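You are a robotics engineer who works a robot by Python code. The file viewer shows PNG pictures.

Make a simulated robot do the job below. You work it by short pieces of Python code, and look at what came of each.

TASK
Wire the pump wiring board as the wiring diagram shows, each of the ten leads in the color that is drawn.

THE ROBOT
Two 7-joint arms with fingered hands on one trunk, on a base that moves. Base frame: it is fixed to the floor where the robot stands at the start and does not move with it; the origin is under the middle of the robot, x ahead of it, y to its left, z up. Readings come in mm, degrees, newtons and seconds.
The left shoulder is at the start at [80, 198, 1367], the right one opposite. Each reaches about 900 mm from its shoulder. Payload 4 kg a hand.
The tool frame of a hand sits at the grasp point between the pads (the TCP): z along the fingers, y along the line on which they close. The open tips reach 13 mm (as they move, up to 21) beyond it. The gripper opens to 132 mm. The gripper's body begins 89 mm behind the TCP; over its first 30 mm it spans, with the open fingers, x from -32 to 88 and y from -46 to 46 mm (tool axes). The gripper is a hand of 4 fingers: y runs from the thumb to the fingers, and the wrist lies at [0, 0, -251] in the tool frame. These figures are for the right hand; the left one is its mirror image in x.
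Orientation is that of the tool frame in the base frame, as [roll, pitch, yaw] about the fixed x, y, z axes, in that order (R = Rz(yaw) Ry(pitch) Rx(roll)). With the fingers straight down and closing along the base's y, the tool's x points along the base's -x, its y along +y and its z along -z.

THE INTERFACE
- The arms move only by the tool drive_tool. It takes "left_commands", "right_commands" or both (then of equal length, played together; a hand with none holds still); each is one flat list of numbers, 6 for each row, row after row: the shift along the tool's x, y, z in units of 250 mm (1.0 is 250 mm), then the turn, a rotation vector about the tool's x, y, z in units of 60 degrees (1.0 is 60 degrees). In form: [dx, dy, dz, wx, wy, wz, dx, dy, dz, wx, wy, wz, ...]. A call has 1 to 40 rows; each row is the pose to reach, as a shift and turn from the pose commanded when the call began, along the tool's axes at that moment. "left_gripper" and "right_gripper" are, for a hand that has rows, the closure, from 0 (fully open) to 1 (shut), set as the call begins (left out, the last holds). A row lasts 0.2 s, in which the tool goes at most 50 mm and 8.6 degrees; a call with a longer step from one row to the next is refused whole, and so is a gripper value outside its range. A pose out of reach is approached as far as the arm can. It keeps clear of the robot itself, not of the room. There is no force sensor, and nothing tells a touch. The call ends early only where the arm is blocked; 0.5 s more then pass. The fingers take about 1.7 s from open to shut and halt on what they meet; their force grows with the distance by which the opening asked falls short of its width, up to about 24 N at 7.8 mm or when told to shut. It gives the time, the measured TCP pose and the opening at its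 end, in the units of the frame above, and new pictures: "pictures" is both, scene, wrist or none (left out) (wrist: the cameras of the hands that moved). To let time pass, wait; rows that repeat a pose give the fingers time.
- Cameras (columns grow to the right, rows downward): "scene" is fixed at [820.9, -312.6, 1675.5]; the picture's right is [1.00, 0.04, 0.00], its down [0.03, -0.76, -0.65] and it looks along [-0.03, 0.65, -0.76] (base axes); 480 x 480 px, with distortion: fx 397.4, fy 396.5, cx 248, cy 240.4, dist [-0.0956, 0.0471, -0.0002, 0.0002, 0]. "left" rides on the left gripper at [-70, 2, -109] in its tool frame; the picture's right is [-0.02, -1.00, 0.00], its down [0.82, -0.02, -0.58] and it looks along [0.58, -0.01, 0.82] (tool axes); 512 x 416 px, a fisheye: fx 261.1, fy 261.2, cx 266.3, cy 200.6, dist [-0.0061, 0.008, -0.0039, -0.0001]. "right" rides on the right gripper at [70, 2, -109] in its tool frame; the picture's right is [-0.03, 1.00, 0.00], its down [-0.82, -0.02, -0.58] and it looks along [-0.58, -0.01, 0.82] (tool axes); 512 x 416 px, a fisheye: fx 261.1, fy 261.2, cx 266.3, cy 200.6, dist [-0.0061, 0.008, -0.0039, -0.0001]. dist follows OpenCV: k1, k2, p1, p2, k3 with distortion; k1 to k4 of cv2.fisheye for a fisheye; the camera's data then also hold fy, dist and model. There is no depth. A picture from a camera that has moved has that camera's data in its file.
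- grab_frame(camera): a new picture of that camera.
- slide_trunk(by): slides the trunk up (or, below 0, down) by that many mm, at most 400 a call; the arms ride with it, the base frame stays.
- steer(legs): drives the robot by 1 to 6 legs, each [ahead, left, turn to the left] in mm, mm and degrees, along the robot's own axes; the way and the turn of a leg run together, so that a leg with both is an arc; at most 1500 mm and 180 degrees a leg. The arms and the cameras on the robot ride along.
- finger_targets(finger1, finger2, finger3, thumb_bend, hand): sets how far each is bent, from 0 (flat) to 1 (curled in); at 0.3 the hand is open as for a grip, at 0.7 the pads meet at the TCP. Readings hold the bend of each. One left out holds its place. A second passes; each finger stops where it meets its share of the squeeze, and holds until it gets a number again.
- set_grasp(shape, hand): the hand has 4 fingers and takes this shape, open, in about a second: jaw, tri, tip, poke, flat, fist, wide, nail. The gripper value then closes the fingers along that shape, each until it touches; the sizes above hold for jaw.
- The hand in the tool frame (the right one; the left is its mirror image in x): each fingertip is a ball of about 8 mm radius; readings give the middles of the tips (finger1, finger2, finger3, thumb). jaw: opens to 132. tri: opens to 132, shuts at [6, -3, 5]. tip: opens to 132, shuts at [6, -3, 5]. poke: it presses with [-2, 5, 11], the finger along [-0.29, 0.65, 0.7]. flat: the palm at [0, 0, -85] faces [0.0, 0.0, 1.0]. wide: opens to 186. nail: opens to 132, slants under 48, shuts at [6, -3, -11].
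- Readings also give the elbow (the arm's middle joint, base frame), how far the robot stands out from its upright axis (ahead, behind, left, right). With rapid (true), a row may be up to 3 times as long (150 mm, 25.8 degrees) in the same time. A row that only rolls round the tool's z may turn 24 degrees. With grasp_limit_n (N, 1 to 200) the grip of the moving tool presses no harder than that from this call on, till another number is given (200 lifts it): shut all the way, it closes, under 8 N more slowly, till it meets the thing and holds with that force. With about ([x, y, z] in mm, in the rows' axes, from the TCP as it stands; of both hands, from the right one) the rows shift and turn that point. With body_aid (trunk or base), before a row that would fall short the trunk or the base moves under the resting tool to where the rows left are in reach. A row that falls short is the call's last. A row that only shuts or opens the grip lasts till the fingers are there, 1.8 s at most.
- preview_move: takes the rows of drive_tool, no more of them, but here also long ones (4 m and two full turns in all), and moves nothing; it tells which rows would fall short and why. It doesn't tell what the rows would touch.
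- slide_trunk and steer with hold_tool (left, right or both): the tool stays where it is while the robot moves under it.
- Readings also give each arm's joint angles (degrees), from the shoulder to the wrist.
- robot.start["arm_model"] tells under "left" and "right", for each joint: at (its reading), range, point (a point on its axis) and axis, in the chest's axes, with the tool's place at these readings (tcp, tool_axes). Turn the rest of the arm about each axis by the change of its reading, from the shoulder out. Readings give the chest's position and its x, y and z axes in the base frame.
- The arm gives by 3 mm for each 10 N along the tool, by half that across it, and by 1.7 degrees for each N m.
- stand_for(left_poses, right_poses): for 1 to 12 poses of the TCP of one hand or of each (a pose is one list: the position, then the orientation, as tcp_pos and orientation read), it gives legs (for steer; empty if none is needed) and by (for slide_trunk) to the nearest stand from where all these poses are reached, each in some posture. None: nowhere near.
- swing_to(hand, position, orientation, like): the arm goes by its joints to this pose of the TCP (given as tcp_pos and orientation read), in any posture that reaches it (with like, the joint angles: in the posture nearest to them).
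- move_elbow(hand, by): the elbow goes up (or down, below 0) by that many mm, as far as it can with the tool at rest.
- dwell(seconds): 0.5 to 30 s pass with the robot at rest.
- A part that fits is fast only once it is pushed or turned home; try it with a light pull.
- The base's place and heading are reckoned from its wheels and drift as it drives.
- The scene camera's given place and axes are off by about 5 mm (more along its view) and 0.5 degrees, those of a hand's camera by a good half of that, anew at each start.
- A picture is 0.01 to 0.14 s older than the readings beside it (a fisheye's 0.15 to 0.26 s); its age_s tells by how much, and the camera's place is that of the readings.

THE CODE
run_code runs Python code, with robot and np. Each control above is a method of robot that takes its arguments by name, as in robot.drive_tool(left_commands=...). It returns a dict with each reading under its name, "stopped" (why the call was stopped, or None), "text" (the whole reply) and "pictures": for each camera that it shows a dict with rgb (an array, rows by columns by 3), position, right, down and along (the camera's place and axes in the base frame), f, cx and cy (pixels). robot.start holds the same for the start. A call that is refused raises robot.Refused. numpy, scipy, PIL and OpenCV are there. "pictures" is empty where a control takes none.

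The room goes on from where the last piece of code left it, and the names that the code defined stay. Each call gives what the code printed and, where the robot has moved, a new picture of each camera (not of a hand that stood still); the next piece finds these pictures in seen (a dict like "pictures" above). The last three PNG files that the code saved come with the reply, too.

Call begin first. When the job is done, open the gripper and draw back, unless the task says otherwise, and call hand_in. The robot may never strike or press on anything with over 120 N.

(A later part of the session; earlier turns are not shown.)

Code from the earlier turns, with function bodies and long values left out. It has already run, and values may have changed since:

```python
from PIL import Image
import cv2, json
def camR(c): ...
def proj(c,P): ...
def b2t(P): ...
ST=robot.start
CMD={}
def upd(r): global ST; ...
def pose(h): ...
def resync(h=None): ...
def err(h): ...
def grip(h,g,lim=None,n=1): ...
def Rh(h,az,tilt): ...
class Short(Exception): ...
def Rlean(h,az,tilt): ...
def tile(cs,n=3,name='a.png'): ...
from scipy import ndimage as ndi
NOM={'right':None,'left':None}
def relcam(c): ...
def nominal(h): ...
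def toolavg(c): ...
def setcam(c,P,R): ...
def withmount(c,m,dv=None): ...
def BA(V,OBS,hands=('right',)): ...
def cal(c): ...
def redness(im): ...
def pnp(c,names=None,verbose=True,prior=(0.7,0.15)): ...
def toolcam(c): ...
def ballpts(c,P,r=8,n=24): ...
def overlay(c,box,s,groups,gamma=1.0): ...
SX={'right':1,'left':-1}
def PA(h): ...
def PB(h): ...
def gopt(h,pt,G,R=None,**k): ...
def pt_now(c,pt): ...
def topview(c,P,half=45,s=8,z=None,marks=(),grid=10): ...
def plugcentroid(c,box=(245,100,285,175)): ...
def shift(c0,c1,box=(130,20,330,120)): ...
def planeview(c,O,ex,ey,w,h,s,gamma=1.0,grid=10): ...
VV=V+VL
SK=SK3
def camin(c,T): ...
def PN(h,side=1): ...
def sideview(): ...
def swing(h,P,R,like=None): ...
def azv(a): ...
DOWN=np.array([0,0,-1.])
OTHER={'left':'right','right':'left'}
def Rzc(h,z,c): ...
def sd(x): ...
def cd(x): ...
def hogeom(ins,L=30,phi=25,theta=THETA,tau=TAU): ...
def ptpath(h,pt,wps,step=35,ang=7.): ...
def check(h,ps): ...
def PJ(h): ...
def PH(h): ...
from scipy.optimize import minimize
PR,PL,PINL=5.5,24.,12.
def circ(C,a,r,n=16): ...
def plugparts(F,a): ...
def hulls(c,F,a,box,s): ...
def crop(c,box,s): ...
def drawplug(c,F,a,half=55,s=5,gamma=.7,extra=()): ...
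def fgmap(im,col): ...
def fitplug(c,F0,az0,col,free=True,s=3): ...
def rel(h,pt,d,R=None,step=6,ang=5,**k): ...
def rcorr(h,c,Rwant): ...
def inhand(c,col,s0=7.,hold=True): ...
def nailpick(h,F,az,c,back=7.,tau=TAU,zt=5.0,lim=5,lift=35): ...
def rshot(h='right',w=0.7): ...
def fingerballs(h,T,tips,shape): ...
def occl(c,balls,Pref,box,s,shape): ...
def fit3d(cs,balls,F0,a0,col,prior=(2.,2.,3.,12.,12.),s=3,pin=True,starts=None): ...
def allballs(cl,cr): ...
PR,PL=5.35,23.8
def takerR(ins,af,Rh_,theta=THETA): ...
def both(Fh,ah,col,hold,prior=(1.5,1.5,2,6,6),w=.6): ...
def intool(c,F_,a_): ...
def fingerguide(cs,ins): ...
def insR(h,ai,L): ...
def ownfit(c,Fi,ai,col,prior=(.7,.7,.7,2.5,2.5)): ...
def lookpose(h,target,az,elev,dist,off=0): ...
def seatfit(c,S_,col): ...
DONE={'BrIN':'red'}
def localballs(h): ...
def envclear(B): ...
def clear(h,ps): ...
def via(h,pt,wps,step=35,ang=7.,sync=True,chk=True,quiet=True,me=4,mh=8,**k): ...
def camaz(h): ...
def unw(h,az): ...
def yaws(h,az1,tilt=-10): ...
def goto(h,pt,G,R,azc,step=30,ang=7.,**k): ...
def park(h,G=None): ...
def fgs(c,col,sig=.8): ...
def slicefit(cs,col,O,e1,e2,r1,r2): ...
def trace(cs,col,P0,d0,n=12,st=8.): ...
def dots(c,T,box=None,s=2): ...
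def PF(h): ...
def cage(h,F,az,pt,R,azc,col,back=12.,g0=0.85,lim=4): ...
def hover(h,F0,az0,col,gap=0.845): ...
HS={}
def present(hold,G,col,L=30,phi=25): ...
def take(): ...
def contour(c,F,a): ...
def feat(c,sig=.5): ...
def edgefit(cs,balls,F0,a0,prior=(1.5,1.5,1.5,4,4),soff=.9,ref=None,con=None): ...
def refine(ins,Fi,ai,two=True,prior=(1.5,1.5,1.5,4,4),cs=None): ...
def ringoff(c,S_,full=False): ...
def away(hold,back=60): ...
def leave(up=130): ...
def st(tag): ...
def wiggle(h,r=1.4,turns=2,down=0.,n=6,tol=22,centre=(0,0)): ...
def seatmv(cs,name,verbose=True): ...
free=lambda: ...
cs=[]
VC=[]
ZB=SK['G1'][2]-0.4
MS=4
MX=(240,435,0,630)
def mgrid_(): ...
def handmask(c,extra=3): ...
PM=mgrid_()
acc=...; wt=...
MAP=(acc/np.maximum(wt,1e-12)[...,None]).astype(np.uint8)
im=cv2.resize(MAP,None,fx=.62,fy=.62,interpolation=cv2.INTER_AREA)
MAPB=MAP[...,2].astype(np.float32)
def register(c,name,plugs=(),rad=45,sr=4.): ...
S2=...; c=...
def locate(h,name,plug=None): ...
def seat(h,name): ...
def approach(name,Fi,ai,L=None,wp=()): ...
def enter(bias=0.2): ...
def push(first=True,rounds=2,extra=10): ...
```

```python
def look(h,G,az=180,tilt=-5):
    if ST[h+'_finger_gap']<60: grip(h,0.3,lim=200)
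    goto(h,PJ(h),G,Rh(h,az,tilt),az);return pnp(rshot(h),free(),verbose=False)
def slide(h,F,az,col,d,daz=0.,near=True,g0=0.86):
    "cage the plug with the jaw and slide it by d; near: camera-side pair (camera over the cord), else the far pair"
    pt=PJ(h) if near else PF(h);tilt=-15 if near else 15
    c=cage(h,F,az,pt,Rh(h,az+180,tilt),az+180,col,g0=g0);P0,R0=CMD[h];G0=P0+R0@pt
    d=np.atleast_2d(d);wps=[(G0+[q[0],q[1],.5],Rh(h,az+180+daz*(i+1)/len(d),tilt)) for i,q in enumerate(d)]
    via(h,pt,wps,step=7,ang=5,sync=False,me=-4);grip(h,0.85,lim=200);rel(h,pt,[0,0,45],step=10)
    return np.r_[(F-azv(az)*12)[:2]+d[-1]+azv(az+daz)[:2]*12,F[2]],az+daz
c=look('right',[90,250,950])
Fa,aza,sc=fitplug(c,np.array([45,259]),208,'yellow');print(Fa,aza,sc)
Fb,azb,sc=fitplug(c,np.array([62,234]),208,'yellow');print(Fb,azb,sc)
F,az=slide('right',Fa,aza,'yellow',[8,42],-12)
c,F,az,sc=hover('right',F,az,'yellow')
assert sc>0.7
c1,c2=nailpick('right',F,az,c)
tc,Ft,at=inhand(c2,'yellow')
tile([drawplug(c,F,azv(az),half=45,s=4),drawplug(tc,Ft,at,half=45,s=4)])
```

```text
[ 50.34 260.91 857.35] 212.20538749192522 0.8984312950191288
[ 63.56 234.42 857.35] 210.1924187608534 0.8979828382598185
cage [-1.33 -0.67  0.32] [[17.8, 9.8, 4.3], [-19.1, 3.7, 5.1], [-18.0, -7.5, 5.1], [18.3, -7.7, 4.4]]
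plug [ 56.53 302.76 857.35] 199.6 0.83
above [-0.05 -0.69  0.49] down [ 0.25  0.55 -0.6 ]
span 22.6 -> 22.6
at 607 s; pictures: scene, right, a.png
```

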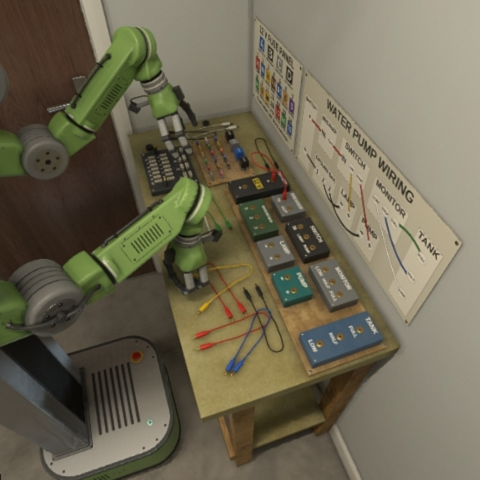

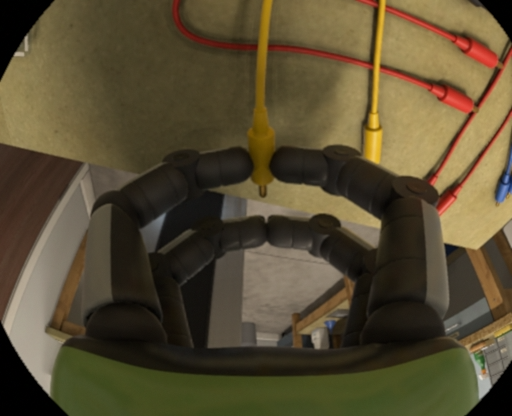

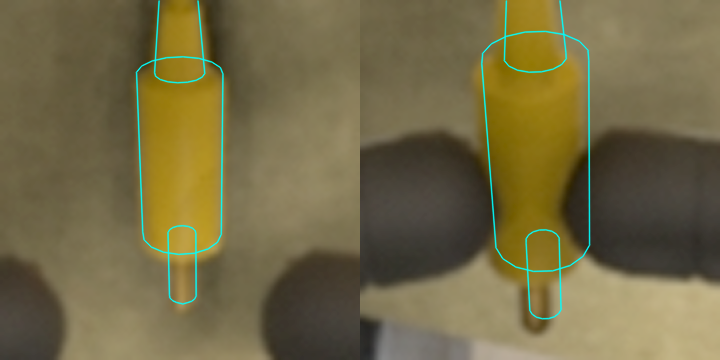

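```python
_fitplug0=fitplug
def edgescore(c,f_,F,a,keep=None):
    P,N,Wt=contour(c,F,a);uv=proj(c,P);n=proj(c,P+N*.3)-uv;n/=np.linalg.norm(n,axis=1)[:,None]
    g=lambda q:np.stack([ndi.map_coordinates(f_[...,k],[q[:,1],q[:,0]],order=1) for k in range(4)],-1)
    return (np.sqrt(np.linalg.norm(g(uv+n*.8)-g(uv-n*.8),axis=1)+.02)*Wt).sum()
def fitplug(c,F0,az0,col,**k):
    F,az,sc=_fitplug0(c,F0,az0,col,**k);f_=feat(c);d,e=azv(az),azv(az+90)
    cost=lambda x:-1.2*edgescore(c,f_,F+d*x[0]+e*x[1],azv(az+x[2]))+.5*((x[0]/2.5)**2+(x[1]/1.2)**2+(x[2]/3)**2)
    x=min([np.array([i,j,0.]) for i in np.arange(-4,4.1,.7) for j in(-.6,0,.6)],key=cost)
    x=minimize(cost,x,method='Nelder-Mead',options=dict(initial_simplex=np.r_[[x],x+np.diag([.4,.3,1])],xatol=.03,fatol=1e-3)).x
    return F+d*x[0]+e*x[1],az+x[2],sc
print(fitplug(c,F,az,'yellow'))
_both0=both
def both(Fh,ah,col,hold,prior=(1.5,1.5,2,6,6),w=.6):
    cs,F_,a_,sc,Fh2,ah2=_both0(Fh,ah,col,hold,prior,w);T=cs[hold]['T']
    B=allballs(cs['left'],cs['right']);B[:,:3]=(B[:,:3]-T[0])@T[1]
    F2,a2,s2,off=edgefit([toolcam(cs[hold]),camin(cs[OTHER[hold]],T)],B,Fh2,ah2,(1.2,1.2,1.8,3,3),.8)
    return cs,T[0]+T[1]@F2,T[1]@a2,sc,F2,a2
ims=present('right',[140,330,1000],'yellow');tile(ims)
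```

```text
(array([ 56.58, 302.7 , 857.35]), np.float64(198.82959689754563), np.float64(0.8335029967020865))
held [0.75 0.85] [ 8.99 -1.06 -5.9 ] [-1.   -0.01  0.02]
at 619 s; pictures: scene, right, left, a.png
```

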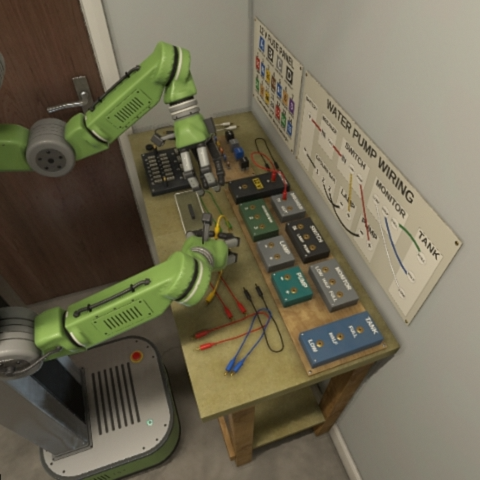

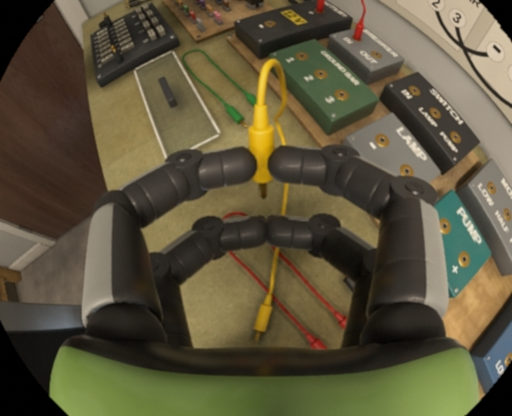

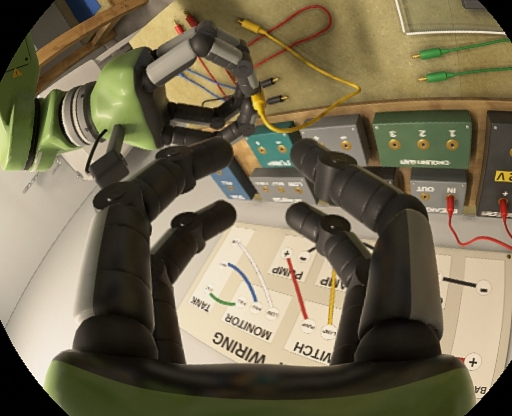

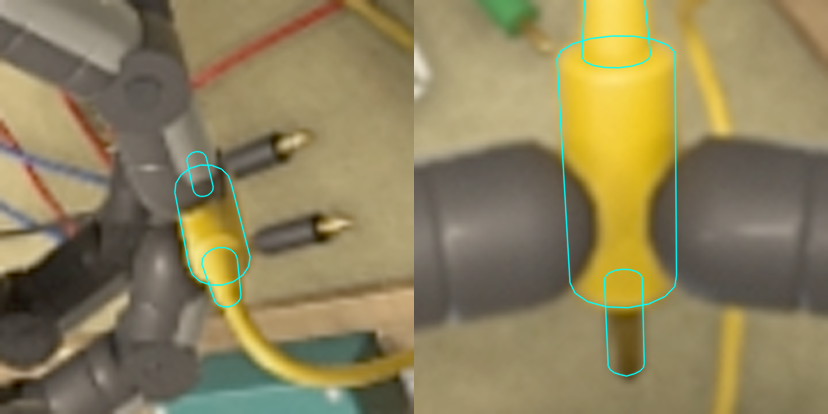

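```python
def take(gb=None):
    hold,ins,col=HS['hold'],HS['ins'],HS['col'];cs,Ff,af,Fh,ah=[HS[k] for k in('cs','Ff','af','Fh','ah')]
    gb=gb or float(np.clip((Fh-PH(hold))@ah+11,18.5,19.8))
    Rt2=takerR(ins,af,cs[hold]['T'][1]);Gt=Ff-af*gb;pt=PJ(ins)
    via(ins,pt,[(Gt-Rt2[:,2]*70,Rt2),(Gt-Rt2[:,2]*24,Rt2)],step=14,mh=1)
    cs,Ff,af,sc,Fh2,ah2=both(Fh,ah,col,hold,(1,1,1,4,4))
    if np.linalg.norm(Fh2-Fh)>3.5 or ah2@ah<cd(9):
        print('plug moved in holder',Fh2,ah2,sc);HS.update(cs=cs,Ff=Ff,af=af,Fh=Fh2,ah=ah2);tile([drawplug(cs[k],Ff,af) for k in(ins,hold)]);raise Short()
    Fh,ah=(Fh+Fh2)/2,(ah+ah2)/np.linalg.norm(ah+ah2)
    def plugw(): P,R=cs[hold]['T'];return P+R@Fh,R@ah
    Ff,af=plugw();e=Ff-af*gb-pt_now(cs[ins],pt)
    rel(ins,pt,e-Rt2[:,2]*9,rcorr(ins,cs[ins],Rt2),step=6);rel(ins,pt,Rt2[:,2]*9,step=4)
    for it in range(3):
        cs={k:rshot(k,.5) for k in(ins,hold)};Ff,af=plugw();e=Ff-af*gb-pt_now(cs[ins],pt)
        if np.abs(Rt2.T@e).max()<1.3: break
        rel(ins,pt,e*.75)
    F3,a3,sc,_=edgefit([cs[ins]],allballs(cs['left'],cs['right']),Ff,af,(1.2,1.2,1.2,3,3));d=F3-a3*gb-pt_now(cs[ins],pt);print('at',Rt2.T@e,'seen',Rt2.T@d,sc)
    im0=drawplug(cs[ins],F3,a3,half=45,s=4,extra=[pt_now(cs[ins],pt)]);Ft2,at2=intool(cs[ins],F3,a3)
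    if np.linalg.norm(d)>4: tile([im0]);raise Short()
    if np.linalg.norm(d)>1.6: rel(ins,pt,d*.6);Ft2=Ft2-Rt2.T@d*.6
    grip(ins,1.0,lim=8);grip(ins,1.0);upd(robot.dwell(seconds=.5));t=ST[ins+'_fingertips'];span=t[0][1]-t[3][1]
    if span<17.5: print('span',span);tile([im0]);raise Short()
    grip(hold,0.80,lim=200);rel(hold,PH(hold),-CMD[hold][1][:,2]*45+af*12,step=10)
    Fi,ai,views,off=refine(ins,Ft2*[1,0,1],at2,True,(2,1.5,2,5,5))
    print('span',round(span,1),'offset',round((Fi-ai*(Fi[2]-3.5)/ai[2])[0]*SX[ins]-18,1),'grasp from front',round((Fi-pt)@ai,1))
    HS.update(Fi=Fi,ai=ai)
    return [im0,drawplug(views[0],Fi,ai,half=45,s=4),drawplug(views[1],Fi+off[0]*views[1]['right']+off[1]*views[1]['down'],ai,half=45,s=4)]
def small(ims,H=330): return [cv2.resize(np.array(i),(H,H),interpolation=cv2.INTER_AREA) for i in ims]
ims=take();tile(small(ims));away('right')
ims+=[approach('L+',HS['Fi'],HS['ai'])];ims+=enter();tile(small(ims))
```

```text
at [ 0.79 -0.56  0.19] seen [ 0.45 -0.62 -0.16] [0.87]
STOPPED: stopped in row 5 (right hand): the arm was blocked (arm near the robot's body); the commanded pose is now the measured one
!! short right [122.96 298.47 988.9 ] [ 6.44  8.91 -7.23] [ 0.09 -0.05 -0.1 ] [6.1, -45.4, 60.0, 92.5, 78.7, -97.3, 57.6]
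["right joints allow a turn about the tool's z of: [80.0, -240.0]", "stopped in row 5 (right hand): the arm was blocked (arm near the robot's body); the commanded pose is now the measured one"]
Traceback (most recent call last):
  File "code82", line 30, in <module>
    ims=take();tile(small(ims));away('right')
  File "code82", line 24, in take
    grip(hold,0.80,lim=200);rel(hold,PH(hold),-CMD[hold][1][:,2]*45+af*12,step=10)
                            ~~~^^^^^^^^^^^^^^^^^^^^^^^^^^^^^^^^^^^^^^^^^^^^^^^^^^^
  File "code42", line 4, in rel
    P0,R0=CMD[h];return run(h,ptpath(h,pt,[(P0+R0@pt+np.array(d,float),R)],step,ang),quiet=True,**k)
                        ~~~^^^^^^^^^^^^^^^^^^^^^^^^^^^^^^^^^^^^^^^^^^^^^^^^^^^^^^^^^^^^^^^^^^^^^^^^^
  File "code12", line 15, in run
    print('!! short',h,pose(h)[0],e,a,ST[h+'_joint angles']);print([l for l in r['text'].split('\n') if not l.startswith(('left_','right_','chest','time','trunk t','robot x','stands'))]);resync(h);raise Short()
                                                                                                                                                                                                     ^^^^^^^^^^^^^
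Short
at 632 s; pictures: scene, right, left
```

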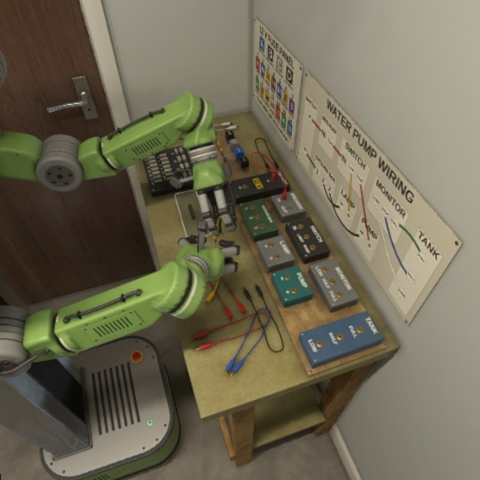

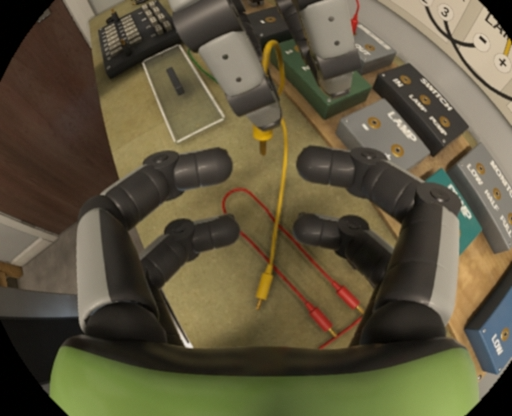

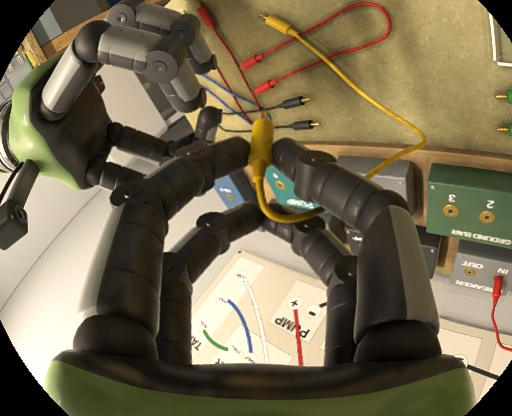

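```python
Fi,ai,views,off=refine('left',np.array([-25,0,21.]),np.array([-sd(22),0,cd(22)]),True,(2,1.5,2,5,5));HS.update(Fi=Fi,ai=ai)
ims=[drawplug(views[0],Fi,ai,half=45,s=4),drawplug(views[1],Fi+off[0]*views[1]['right']+off[1]*views[1]['down'],ai,half=45,s=4)]
def away(hold):
    P0,R0=pose(hold);G0=P0+R0@PH(hold);sg=-SX[hold]
    G1=np.array([max(G0[0],150),G0[1]+sg*80,G0[2]+25]);via(hold,PH(hold),[(G1,None)],mh=0)
    G2=np.array([160,min(G0[1]-190,150) if sg<0 else max(G0[1]+190,560),1050.]);azc=camaz(hold)
    goto(hold,PJ(hold),G2,Rh(hold,azc,10),azc)
away('right')
ims+=[approach('L+',HS['Fi'],HS['ai'])];ims+=enter();tile(small(ims))
```

```text
refined [-25.64  -0.7   21.79] [-0.37 -0.05  0.93] [0.85 0.73] [-0.39  0.11] tip [-30.12  -1.35  32.91]
STOPPED: stopped in row 1 (right hand): the arm was blocked (arm near the robot's body); the commanded pose is now the measured one
!! short right [122.65 298.49 989.1 ] [-25.71  80.   -25.  ] [-0.03  0.15  0.16] [6.1, -45.4, 60.0, 92.5, 78.7, -97.2, 57.6]
["right joints allow a turn about the tool's z of: [80.0, -240.0]", "stopped in row 1 (right hand): the arm was blocked (arm near the robot's body); the commanded pose is now the measured one"]
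Traceback (most recent call last):
  File "code83", line 9, in <module>
    away('right')
    ~~~~^^^^^^^^^
  File "code83", line 6, in away
    G1=np.array([max(G0[0],150),G0[1]+sg*80,G0[2]+25]);via(hold,PH(hold),[(G1,None)],mh=0)
                                                       ~~~^^^^^^^^^^^^^^^^^^^^^^^^^^^^^^^^
  File "code61", line 28, in via
    return run(h,ps,quiet=quiet,**k)
  File "code12", line 15, in run
    print('!! short',h,pose(h)[0],e,a,ST[h+'_joint angles']);print([l for l in r['text'].split('\n') if not l.startswith(('left_','right_','chest','time','trunk t','robot x','stands'))]);resync(h);raise Short()
                                                                                                                                                                                                     ^^^^^^^^^^^^^
Short
at 634 s; pictures: scene
```

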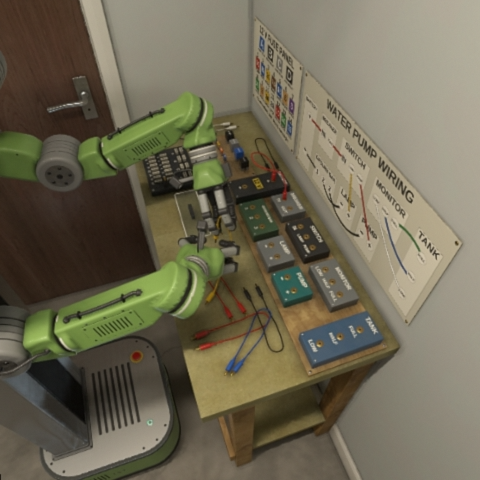

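```python
print(b2t(ST['right_elbow']))
try:
    r=upd(robot.move_elbow(hand='right',by=-30));resync();print(b2t(ST['right_elbow']),ST['right_joint angles'],pose('right')[0])
except robot.Refused as e: print(e)
P0,R0=pose('right');G0=P0+R0@PH('right')
via('right',PH('right'),[(G0+[45,-55,10],None)],mh=0,quiet=False)
print(b2t(ST['right_elbow']))
```

```text
[-284.42  149.21 1080.8 ]
[-284.42  149.21 1080.8 ] [6.1, -45.4, 60.0, 92.5, 78.7, -97.2, 57.6] [122.65 298.49 989.1 ]
STOPPED: stopped in row 2 (right hand): the arm was blocked (arm near the robot's body); the commanded pose is now the measured one
!! short right [122.16 298.36 990.9 ] [-45.48  54.87  -8.2 ] [0. 0. 0.] [6.1, -45.4, 60.1, 92.4, 78.8, -97.4, 57.7]
["right joints allow a turn about the tool's z of: [70.0, -240.0]", "stopped in row 2 (right hand): the arm was blocked (arm near the robot's body); the commanded pose is now the measured one"]
Traceback (most recent call last):
  File "code84", line 7, in <module>
    via('right',PH('right'),[(G0+[45,-55,10],None)],mh=0,quiet=False)
    ~~~^^^^^^^^^^^^^^^^^^^^^^^^^^^^^^^^^^^^^^^^^^^^^^^^^^^^^^^^^^^^^^
  File "code61", line 28, in via
    return run(h,ps,quiet=quiet,**k)
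  File "code12", line 15, in run
    print('!! short',h,pose(h)[0],e,a,ST[h+'_joint angles']);print([l for l in r['text'].split('\n') if not l.startswith(('left_','right_','chest','time','trunk t','robot x','stands'))]);resync(h);raise Short()
                                                                                                                                                                                                     ^^^^^^^^^^^^^
Short
at 636 s; pictures: scene
```

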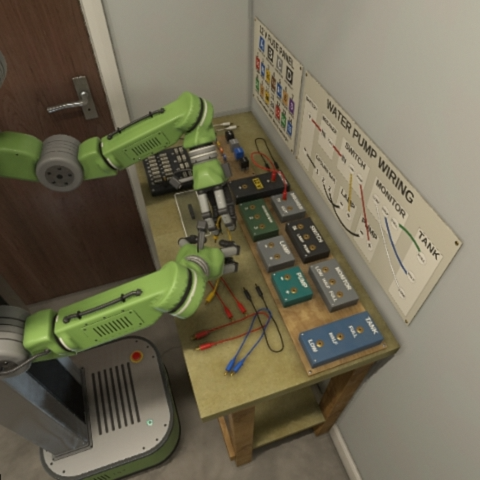

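```python
tip=HS['Fi']+HS['ai']*PINL;P0,R0=pose('left');G0=P0+R0@tip
via('left',tip,[(G0+[45,40,15],None),(G0+[110,70,15],None)],step=15,mh=0)
P0,R0=pose('right');G0=P0+R0@PH('right')
via('right',PH('right'),[(G0+[22,24,0],None)],quiet=False,mh=3)
print(b2t(ST['right_elbow']))
```

```text
right at [144.9  322.07 991.1 ] err [-0.78  0.22  0.7 ] [0. 0. 0.] gap 26.2 q [0.8, -41.1, 59.8, 89.0, 74.6, -92.9, 59.8]
[-262.6   146.87 1074.8 ]
at 640 s; pictures: scene, right, left
```

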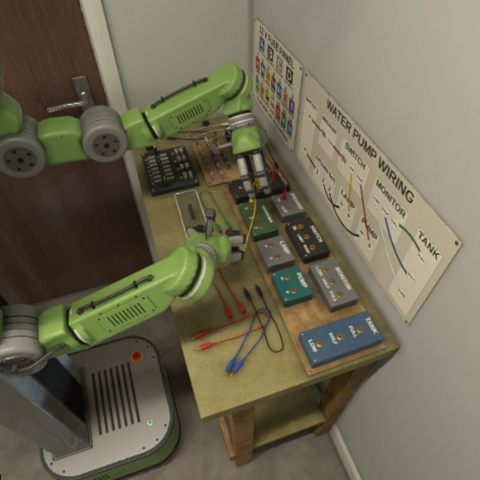

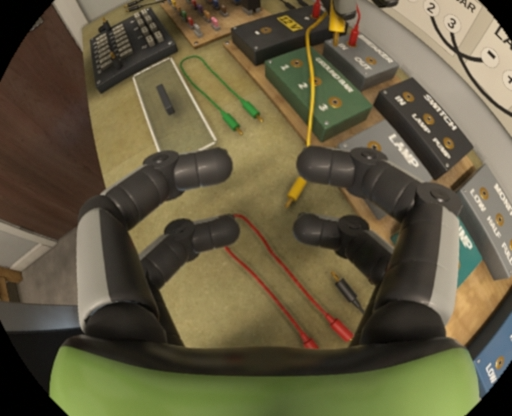

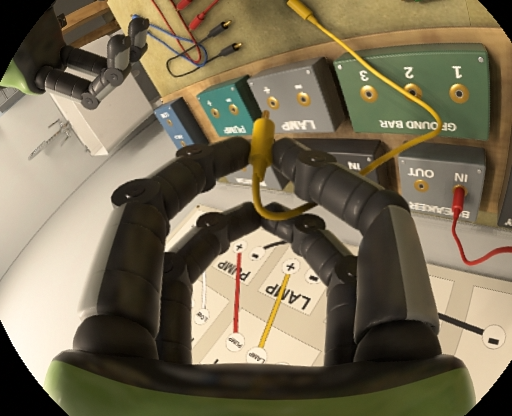

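```python
def away(hold,G2=None):
    P0,R0=pose(hold);G0=P0+R0@PH(hold);sg=-SX[hold];azc=camaz(hold)
    via(hold,PH(hold),[(np.array([max(G0[0],150),G0[1]+sg*45,G0[2]+5]),Rh(hold,azc,35)),(np.array([max(G0[0],150),G0[1]+sg*110,G0[2]+15]),Rh(hold,azc,5))],mh=0)
    G2=np.array([150,min(G0[1]-200,120) if sg<0 else max(G0[1]+200,590),1050.]) if G2 is None else G2
    az=-SX[hold]*(-140);goto(hold,PJ(hold),G2,Rh(hold,az,-10),az)
away('right')
ims+=[approach('L+',HS['Fi'],HS['ai'])];ims+=enter();tile(small(ims))
```

```text
refined [-26.18  -0.85  22.07] [-0.38 -0.05  0.93] [0.85] [] tip [-30.68  -1.44  33.18]
hover [-0.01 -2.49 13.02] [-0.   -0.01 -1.  ]
over [-0.24 -0.2   1.65]
refined [-25.46  -0.29  20.81] [-0.41 -0.05  0.91] [0.8] [] tip [-30.34  -0.87  31.76]
entered: by hand [ 0.76  0.07 -3.48] by plug [ 0.37 -0.31 -2.01]
at 658 s; pictures: scene, right, left, a.png
```

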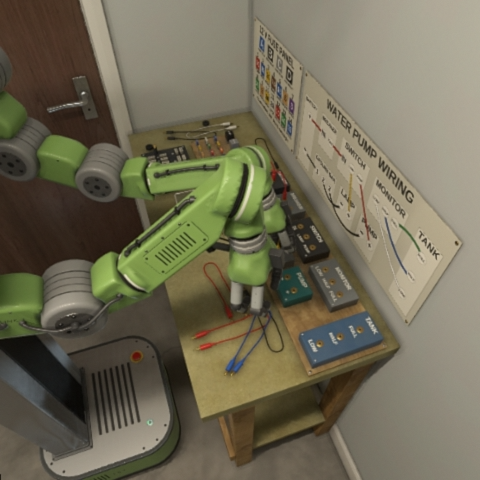

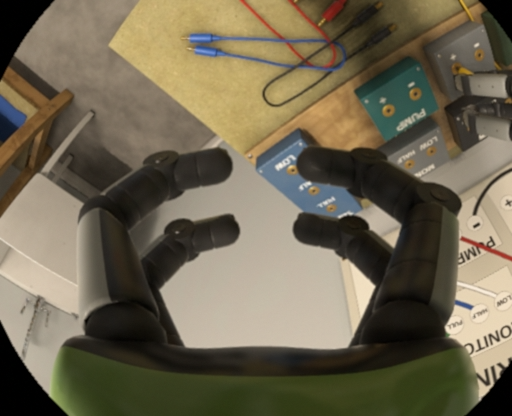

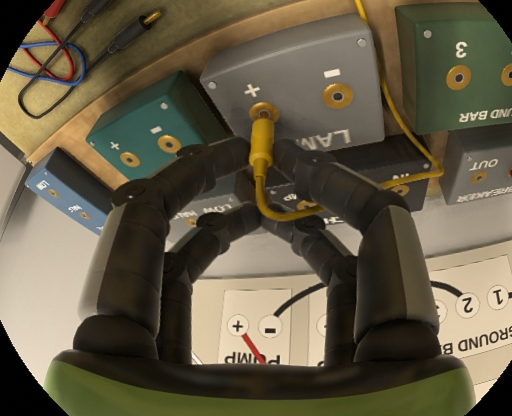

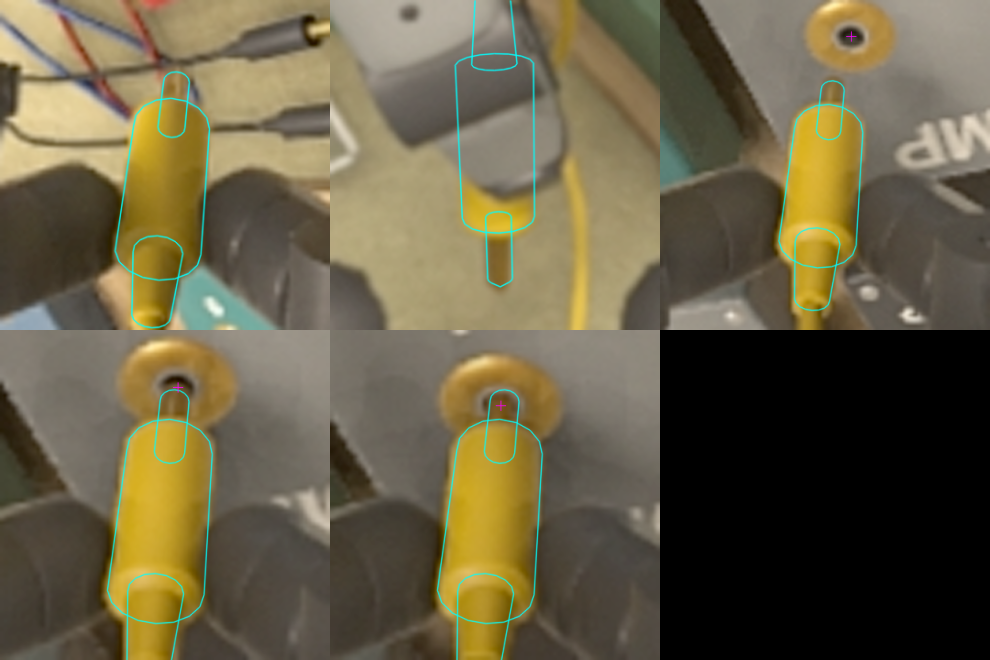

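```python
HS['d3']=(HS['d2']+HS['d3'])/2
ims=push();leave();park('left')
c=look('right',[150,330,960],150)
tile(ims+[topview(c,[170,330],110,2.8,grid=20)])
```

```text
gave 10.7
L+ proud 2.3 tilt 0 0 shift -0.0 -0.1 41.1
gave 8.6
L+ proud 2.2 tilt -0 -0 shift 0.1 0.1 40.2
gave 8.2
L+ proud 3.5 tilt -4 1 shift 0.0 -0.2 40.2
at 702 s; pictures: scene, right, left, a.png
```

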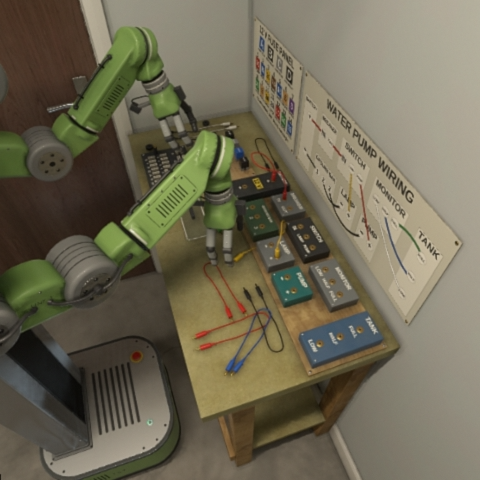

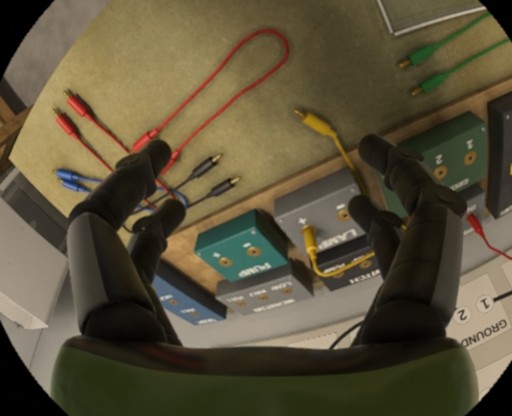

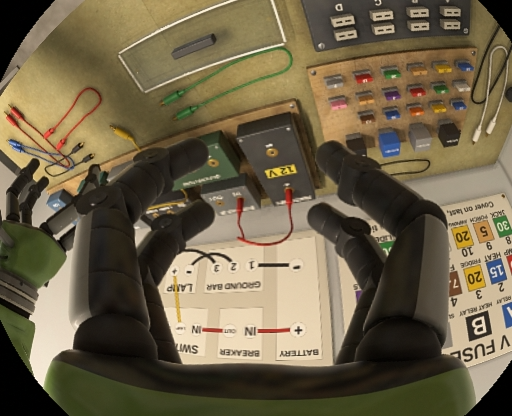

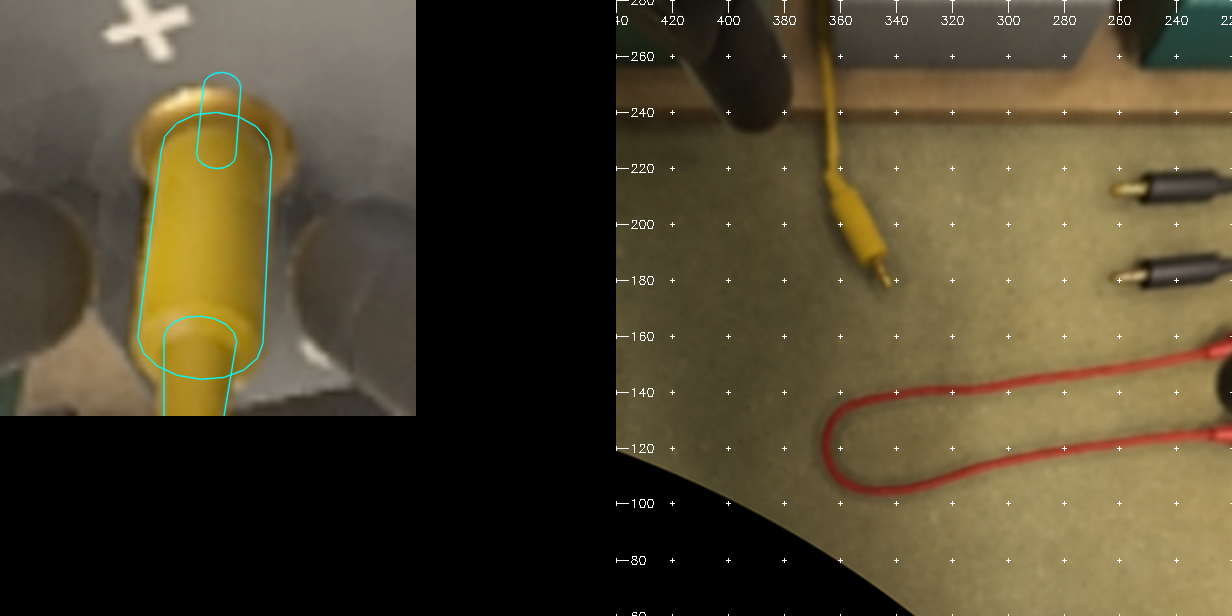

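```python
def inspect(h,names,azs,dist=175,tilt=18,z=None,s=6.5):
    S=np.mean([SK[k] for k in names],0);cs=[]
    if ST[h+'_shape']!='jaw': upd(robot.set_grasp(shape='jaw',hand=h))
    grip(h,0.15,lim=200)
    for az in azs:
        R=Rlean(h,az+180,tilt);C=S+azv(az)*dist;P=C-R@NOM[h][0];P[2]=z or (915 if P[0]>215 or S[0]>300 else 895)
        if S[0]>300 and z is None: P[2]=950
        P0=pose(h)[0]
        if np.linalg.norm((P0-P)[:2])>60: goto(h,np.zeros(3),np.r_[P[:2],max(P0[2],P[2]+50)],R,az)
        via(h,np.zeros(3),[(P,R)],step=20);cs.append(pnp(rshot(h),free(),verbose=False))
    ims=[];res={}
    for k in names:
        c2=[]
        for c in cs:
            S2,q=register(c,k);d=(S2-SK[k]) if q>.6 else np.zeros(3);c2.append(setcam(c,c['position']-d,camR(c)))
        res[k]=seatmv(c2,k);ims+=[drawplug(c,SK[k],DOWN,half=30,s=s) for c in c2]
    return ims,res
ims,res=inspect('right',['L+'],[170,215]);tile(ims)
```

```text
L+ proud 2.8 tilt -2 -1 shift -0.0 0.0 43.0
at 709 s; pictures: scene, right, a.png
```

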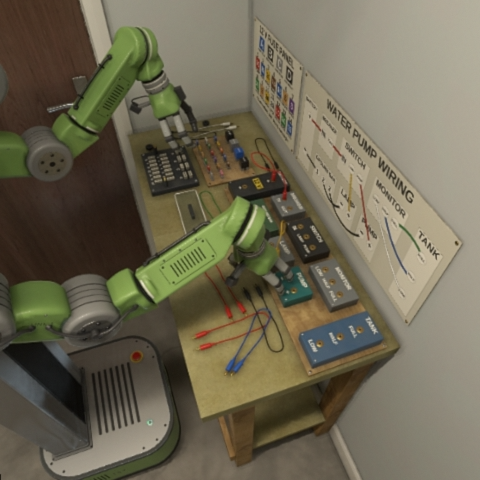

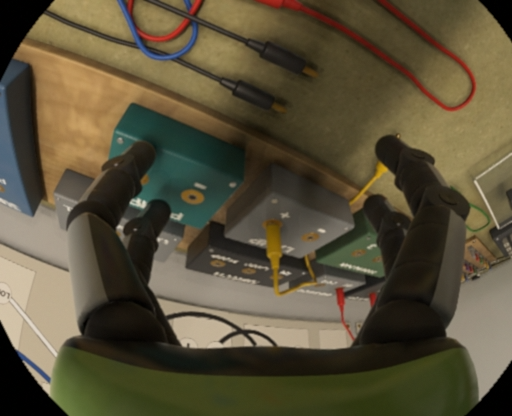

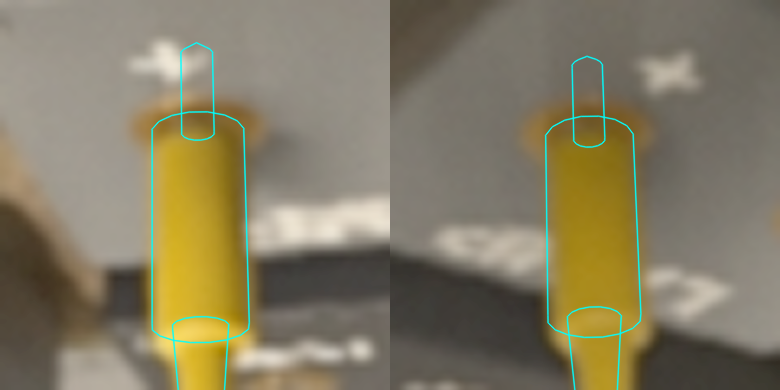

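```python
via('right',PJ('right'),[([150,240,1000],None)]);park('right')
def onshoulder(h,name,L,lean=15,proud=2.8,zz=30.):
    S=SK[name];R=Rlean(h,L,lean);pt=PJ(h)
    if ST[h+'_shape']!='jaw': upd(robot.set_grasp(shape='jaw',hand=h))
    G=S+[0,0,proud+zz]
    if np.linalg.norm(pose(h)[0]+pose(h)[1]@pt-G)>30:
        grip(h,0.78,lim=200);goto(h,pt,G-R[:,2]*110,R,L+180);via(h,pt,[(G,R)],step=12,me=-3)
    else: resync(h);rel(h,pt,G-(pose(h)[0]+pose(h)[1]@pt),R,step=4,ang=3)
    for j in range(4):
        c,S2=locate(h,name);e=S2+[0,0,proud+zz]-pt_now(c,pt)
        if np.linalg.norm(e[:2])<.6 and abs(e[2])<1.2: break
        rel(h,pt,e*(.8 if j else 1),step=3)
    return c,S2
h='left';c,S2=onshoulder(h,'L+',-30);ims=[drawplug(c,S2,DOWN,half=40,s=4)]
grip(h,1.0,lim=200);grip(h,1.0)
for dz in(0,-5,-4,-3,-3):
    if dz: rel(h,PJ(h),[0,0,dz],step=1.5,tol=22)
    c,S2=locate(h,'L+');t=ST[h+'_fingertips'];print(pt_now(c,PJ(h))-S2,err(h),'span',round(t[0][1]-t[3][1],1));ims.append(drawplug(c,S2,DOWN,half=40,s=4))
tile(ims,3)
```

```text
[ 0.42  0.64 33.02] (array([ 0.08, -0.08,  2.42]), array([-0.29,  0.28,  0.1 ])) span 16.2
[ 0.59 -0.72 32.2 ] (array([ 0.88, -2.88,  6.32]), array([-0.54,  0.42,  0.12])) span 14.7
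[ 0.4  -0.72 29.78] (array([ 1.26, -1.42,  8.72]), array([-0.54,  0.42,  0.12])) span 14.4
[ 0.44 -1.01 29.55] (array([ 1.24, -1.73, 11.52]), array([-0.54,  0.42,  0.12])) span 14.4
[ 0.88 -0.9  28.92] (array([ 0.5 , -1.97, 13.72]), array([-0.42,  0.24,  0.07])) span 10.5
at 731 s; pictures: scene, right, left, a.png
```

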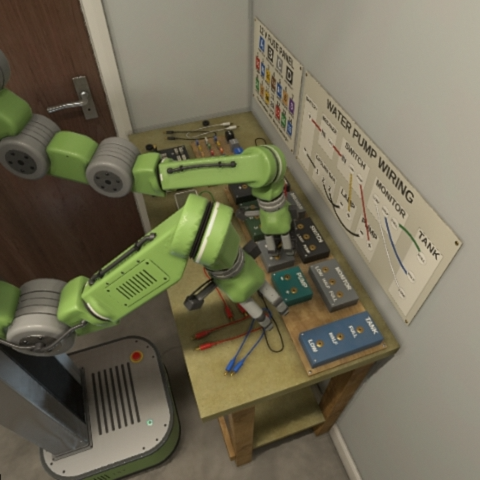

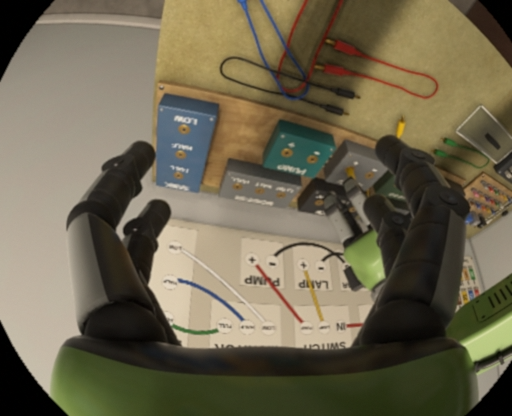

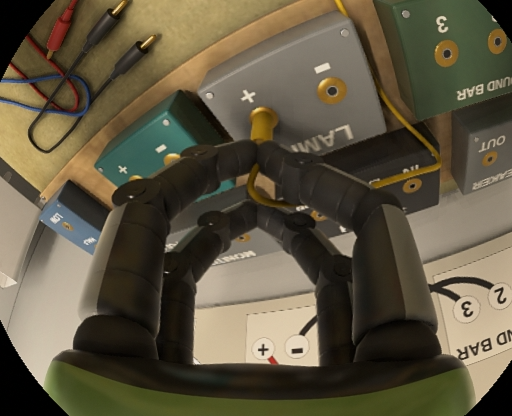

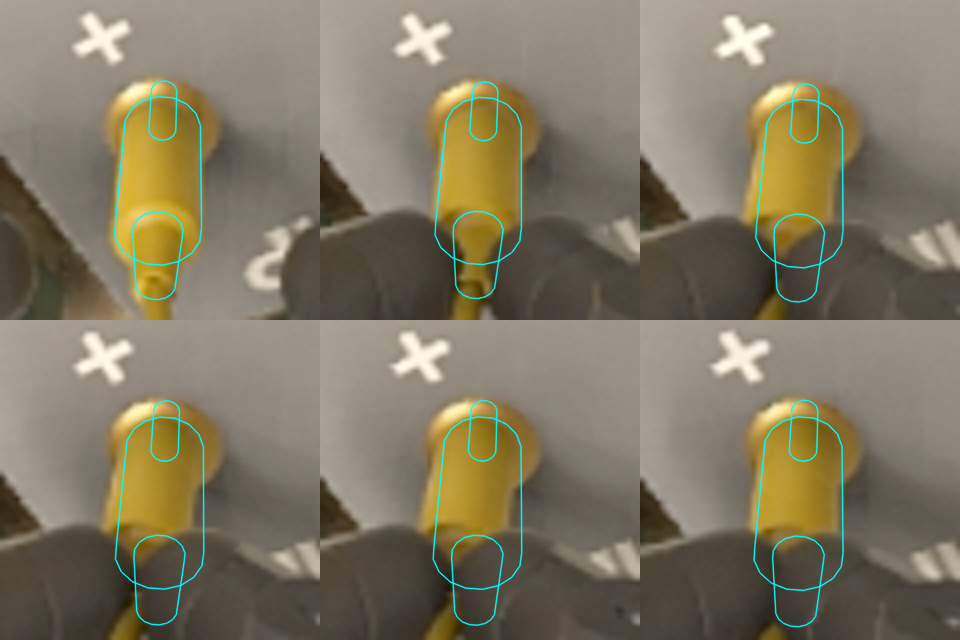

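```python
rel(h,PJ(h),[0,0,12],step=3,tol=22);grip(h,0.82,lim=200);rel(h,PJ(h),[0,0,4])
c,S2,x=seat(h,'L+');im0=drawplug(c,S2,DOWN,half=36,s=5.4)
leave(140);park('left')
ims,res=inspect('right',['L+'],[215,170]);tile([im0]+ims)
```

```text
L+ proud -0.4 tilt -0 -0 shift -0.1 -0.2 43.3
L+ proud -0.8 tilt -0 -0 shift -0.1 -0.1 46.8
at 750 s; pictures: scene, right, left, a.png
```

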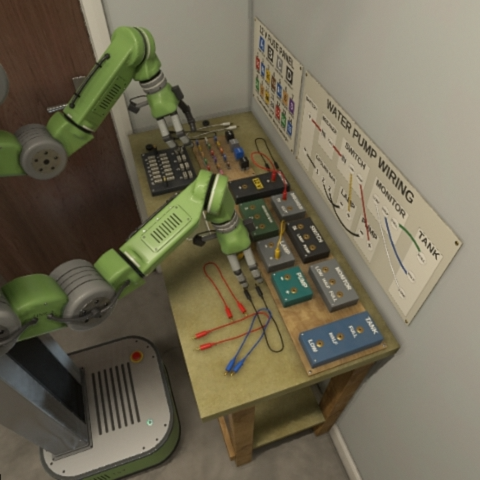

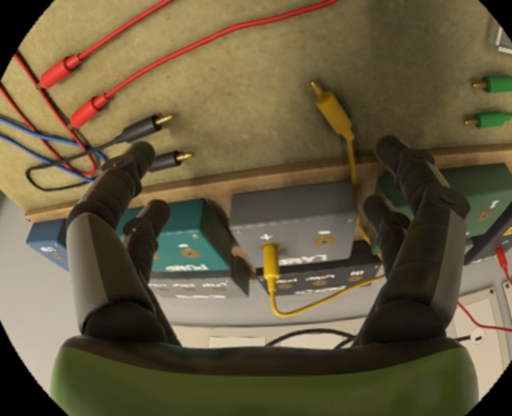

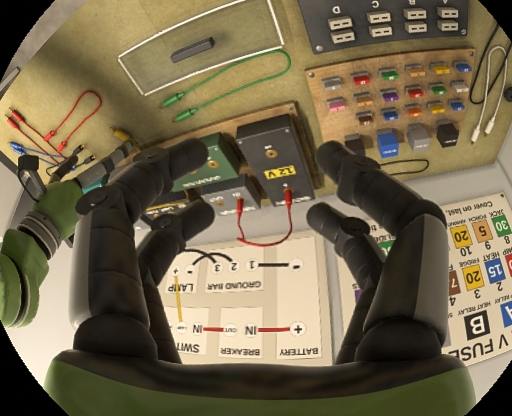

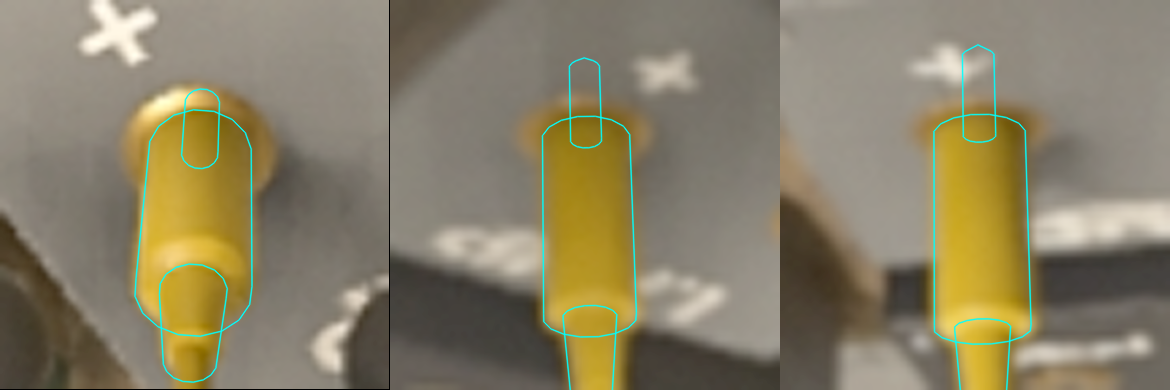

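```python
def shoulder(h,name,L,proud,depth=15):
    c,S2=onshoulder(h,name,L,15,max(proud,0));pt=PJ(h)
    grip(h,1.0,lim=200);grip(h,1.0);z0=err(h)[0][2]
    rel(h,pt,[0,0,-(depth+max(proud,0))+2],step=1.5,tol=26);wiggle(h,1.0,1,2.,tol=26);e=err(h)[0][2]-z0
    rel(h,pt,[0,0,np.clip(e,0,20)],step=3,tol=26);grip(h,0.84,lim=200);rel(h,pt,[0,0,2]);print('shoulder gave',round(e,1));return seat(h,name)
def push():
    ins,name=HS['ins'],HS['name'];pt=PJ(ins);DONE[name]=HS['col']
    grip(ins,1.0,lim=200,n=3);d=PINL+(HS['d2'][2]+HS['d3'][2])/2+11
    rel(ins,pt,[0,0,-d+2],step=1.5,tol=22);wiggle(ins,1.0,1,2.);e=err(ins)[0][2]
    rel(ins,pt,[0,0,np.clip(e-2.5,0,14)],step=3,tol=22);grip(ins,0.86,lim=200);print('gave',round(e,1));c,S2,x=seat(ins,name)
    if x[0]>7: tile([drawplug(c,S2,DOWN,half=40,s=5.2)]);raise Short()
    for dep in(15,18):
        if x[0]<0.0 and dep==15 or x[0]<0.5 and dep>15: break
        c,S2,x=shoulder(ins,name,HS['Li'],x[0],dep)
    HS['proud']=x[0];return [drawplug(c,S2,DOWN,half=40,s=5.2)]
def pick(h,F0,az0,col,thr=0.65,**k):
    c,F,az,sc=hover(h,np.array(F0,float),az0,col);im=drawplug(c,F,azv(az),half=45,s=4)
    if sc<thr: tile([im]);raise Short()
    c1,c2=nailpick(h,F,az,c,**k);tc,Ft,at=inhand(c2,col);t=ST[h+'_fingertips'];ims=[im,drawplug(tc,Ft,at,half=45,s=4)]
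    if t[0][1]-t[3][1]<17: tile(ims);raise Short()
    return ims
ims=pick('right',[188,347],208,'yellow',back=6.5)
ims+=present('right',[185,370,1010],'yellow');tile(small(ims),4)
```

```text
plug [187.26 347.02 857.35] 205.9 0.81
above [-2.04 -0.67 -0.1 ] down [-0.43 -1.39  0.55]
span 22.4 -> 22.4
held [0.67 0.72] [12.82 -0.8  -6.33] [-0.99  0.02  0.15]
at 778 s; pictures: scene, right, left, a.png
```

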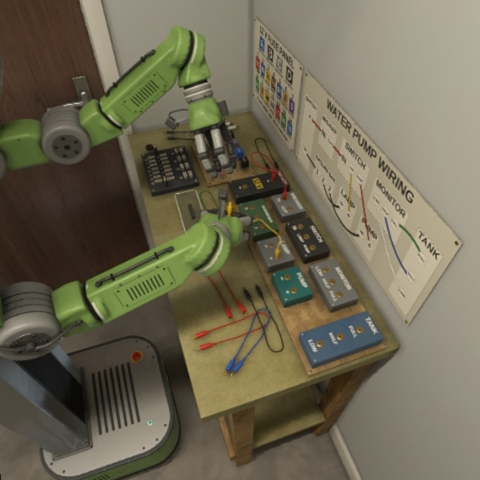

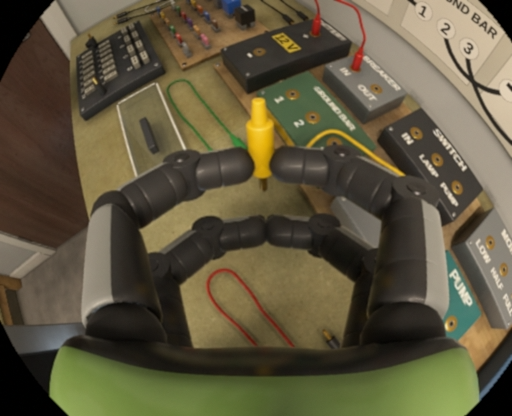

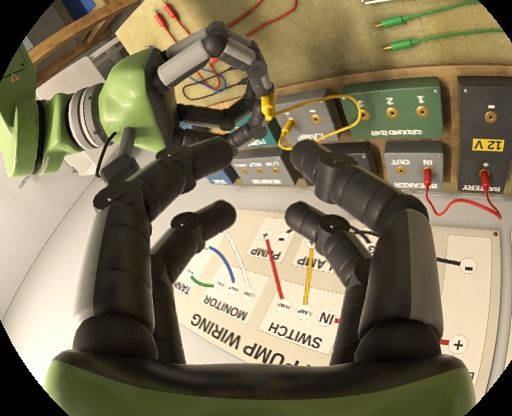

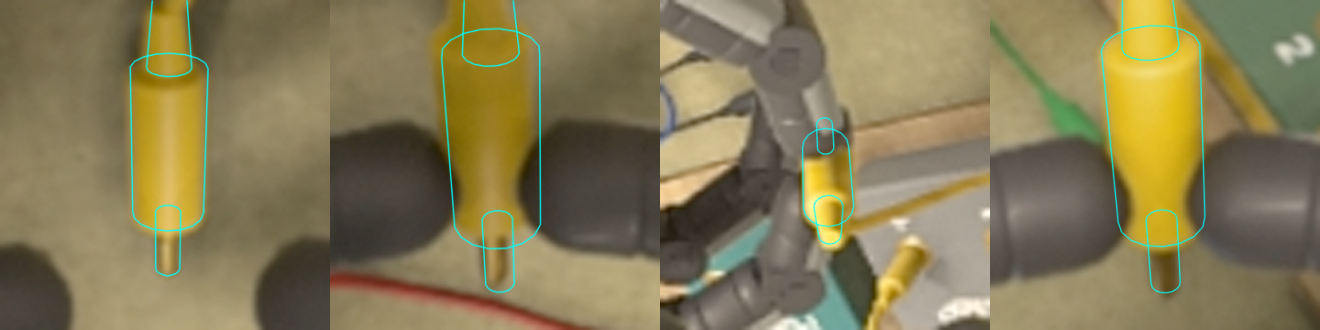

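```python
def corddir(cs=None,rs=(20,32,45),col=None):
    cs=cs or HS['cs'];col=col or HS['col'];J=HS['Ff']-HS['af']*(PL+9.5)
    N=3000;i=np.arange(N)+.5;z=1-2*i/N;ph=np.pi*(1+5**.5)*i;D=np.c_[np.sqrt(1-z*z)*np.cos(ph),np.sqrt(1-z*z)*np.sin(ph),z]
    D=D[D@HS['af']<cd(28)];s=np.zeros(len(D));B=allballs(cs['left'],cs['right'])
    for c in cs.values():
        m_=fgs(c,col);M=np.zeros(m_.shape,np.uint8)
        for q in plugparts(HS['Ff'],HS['af'])[:2]: cv2.fillConvexPoly(M,cv2.convexHull(proj(c,q).astype(np.int32)),1)
        m_=np.where(cv2.dilate(M,np.ones((3,3),np.uint8))>0,.35,m_);t=0
        for r in np.arange(8,41,4): uv=proj(c,J+D*r);t=t+ndi.map_coordinates(m_,[uv[:,1],uv[:,0]],order=1)
        s+=np.log(t/9+.05)
    d=D[np.argmax(s)];return J,d,np.exp(s.max()/2)
J,d,q=corddir();print(J,d,q,np.degrees(np.arctan2(d[1],d[0])))
Rt2=takerR('left',HS['af'],HS['cs']['right']['T'][1]);print(Rt2.T@d)
tile([dots(HS['cs'][k],J+np.arange(0,60,6)[:,None]*d) for k in SX])
```

```text
[ 190.53  381.57 1032.72] [ 0.36  0.04 -0.93] 0.5601296954094418 6.269193115339033
[-0.01 -0.61  0.8 ]
at 778 s; pictures: a.png
```

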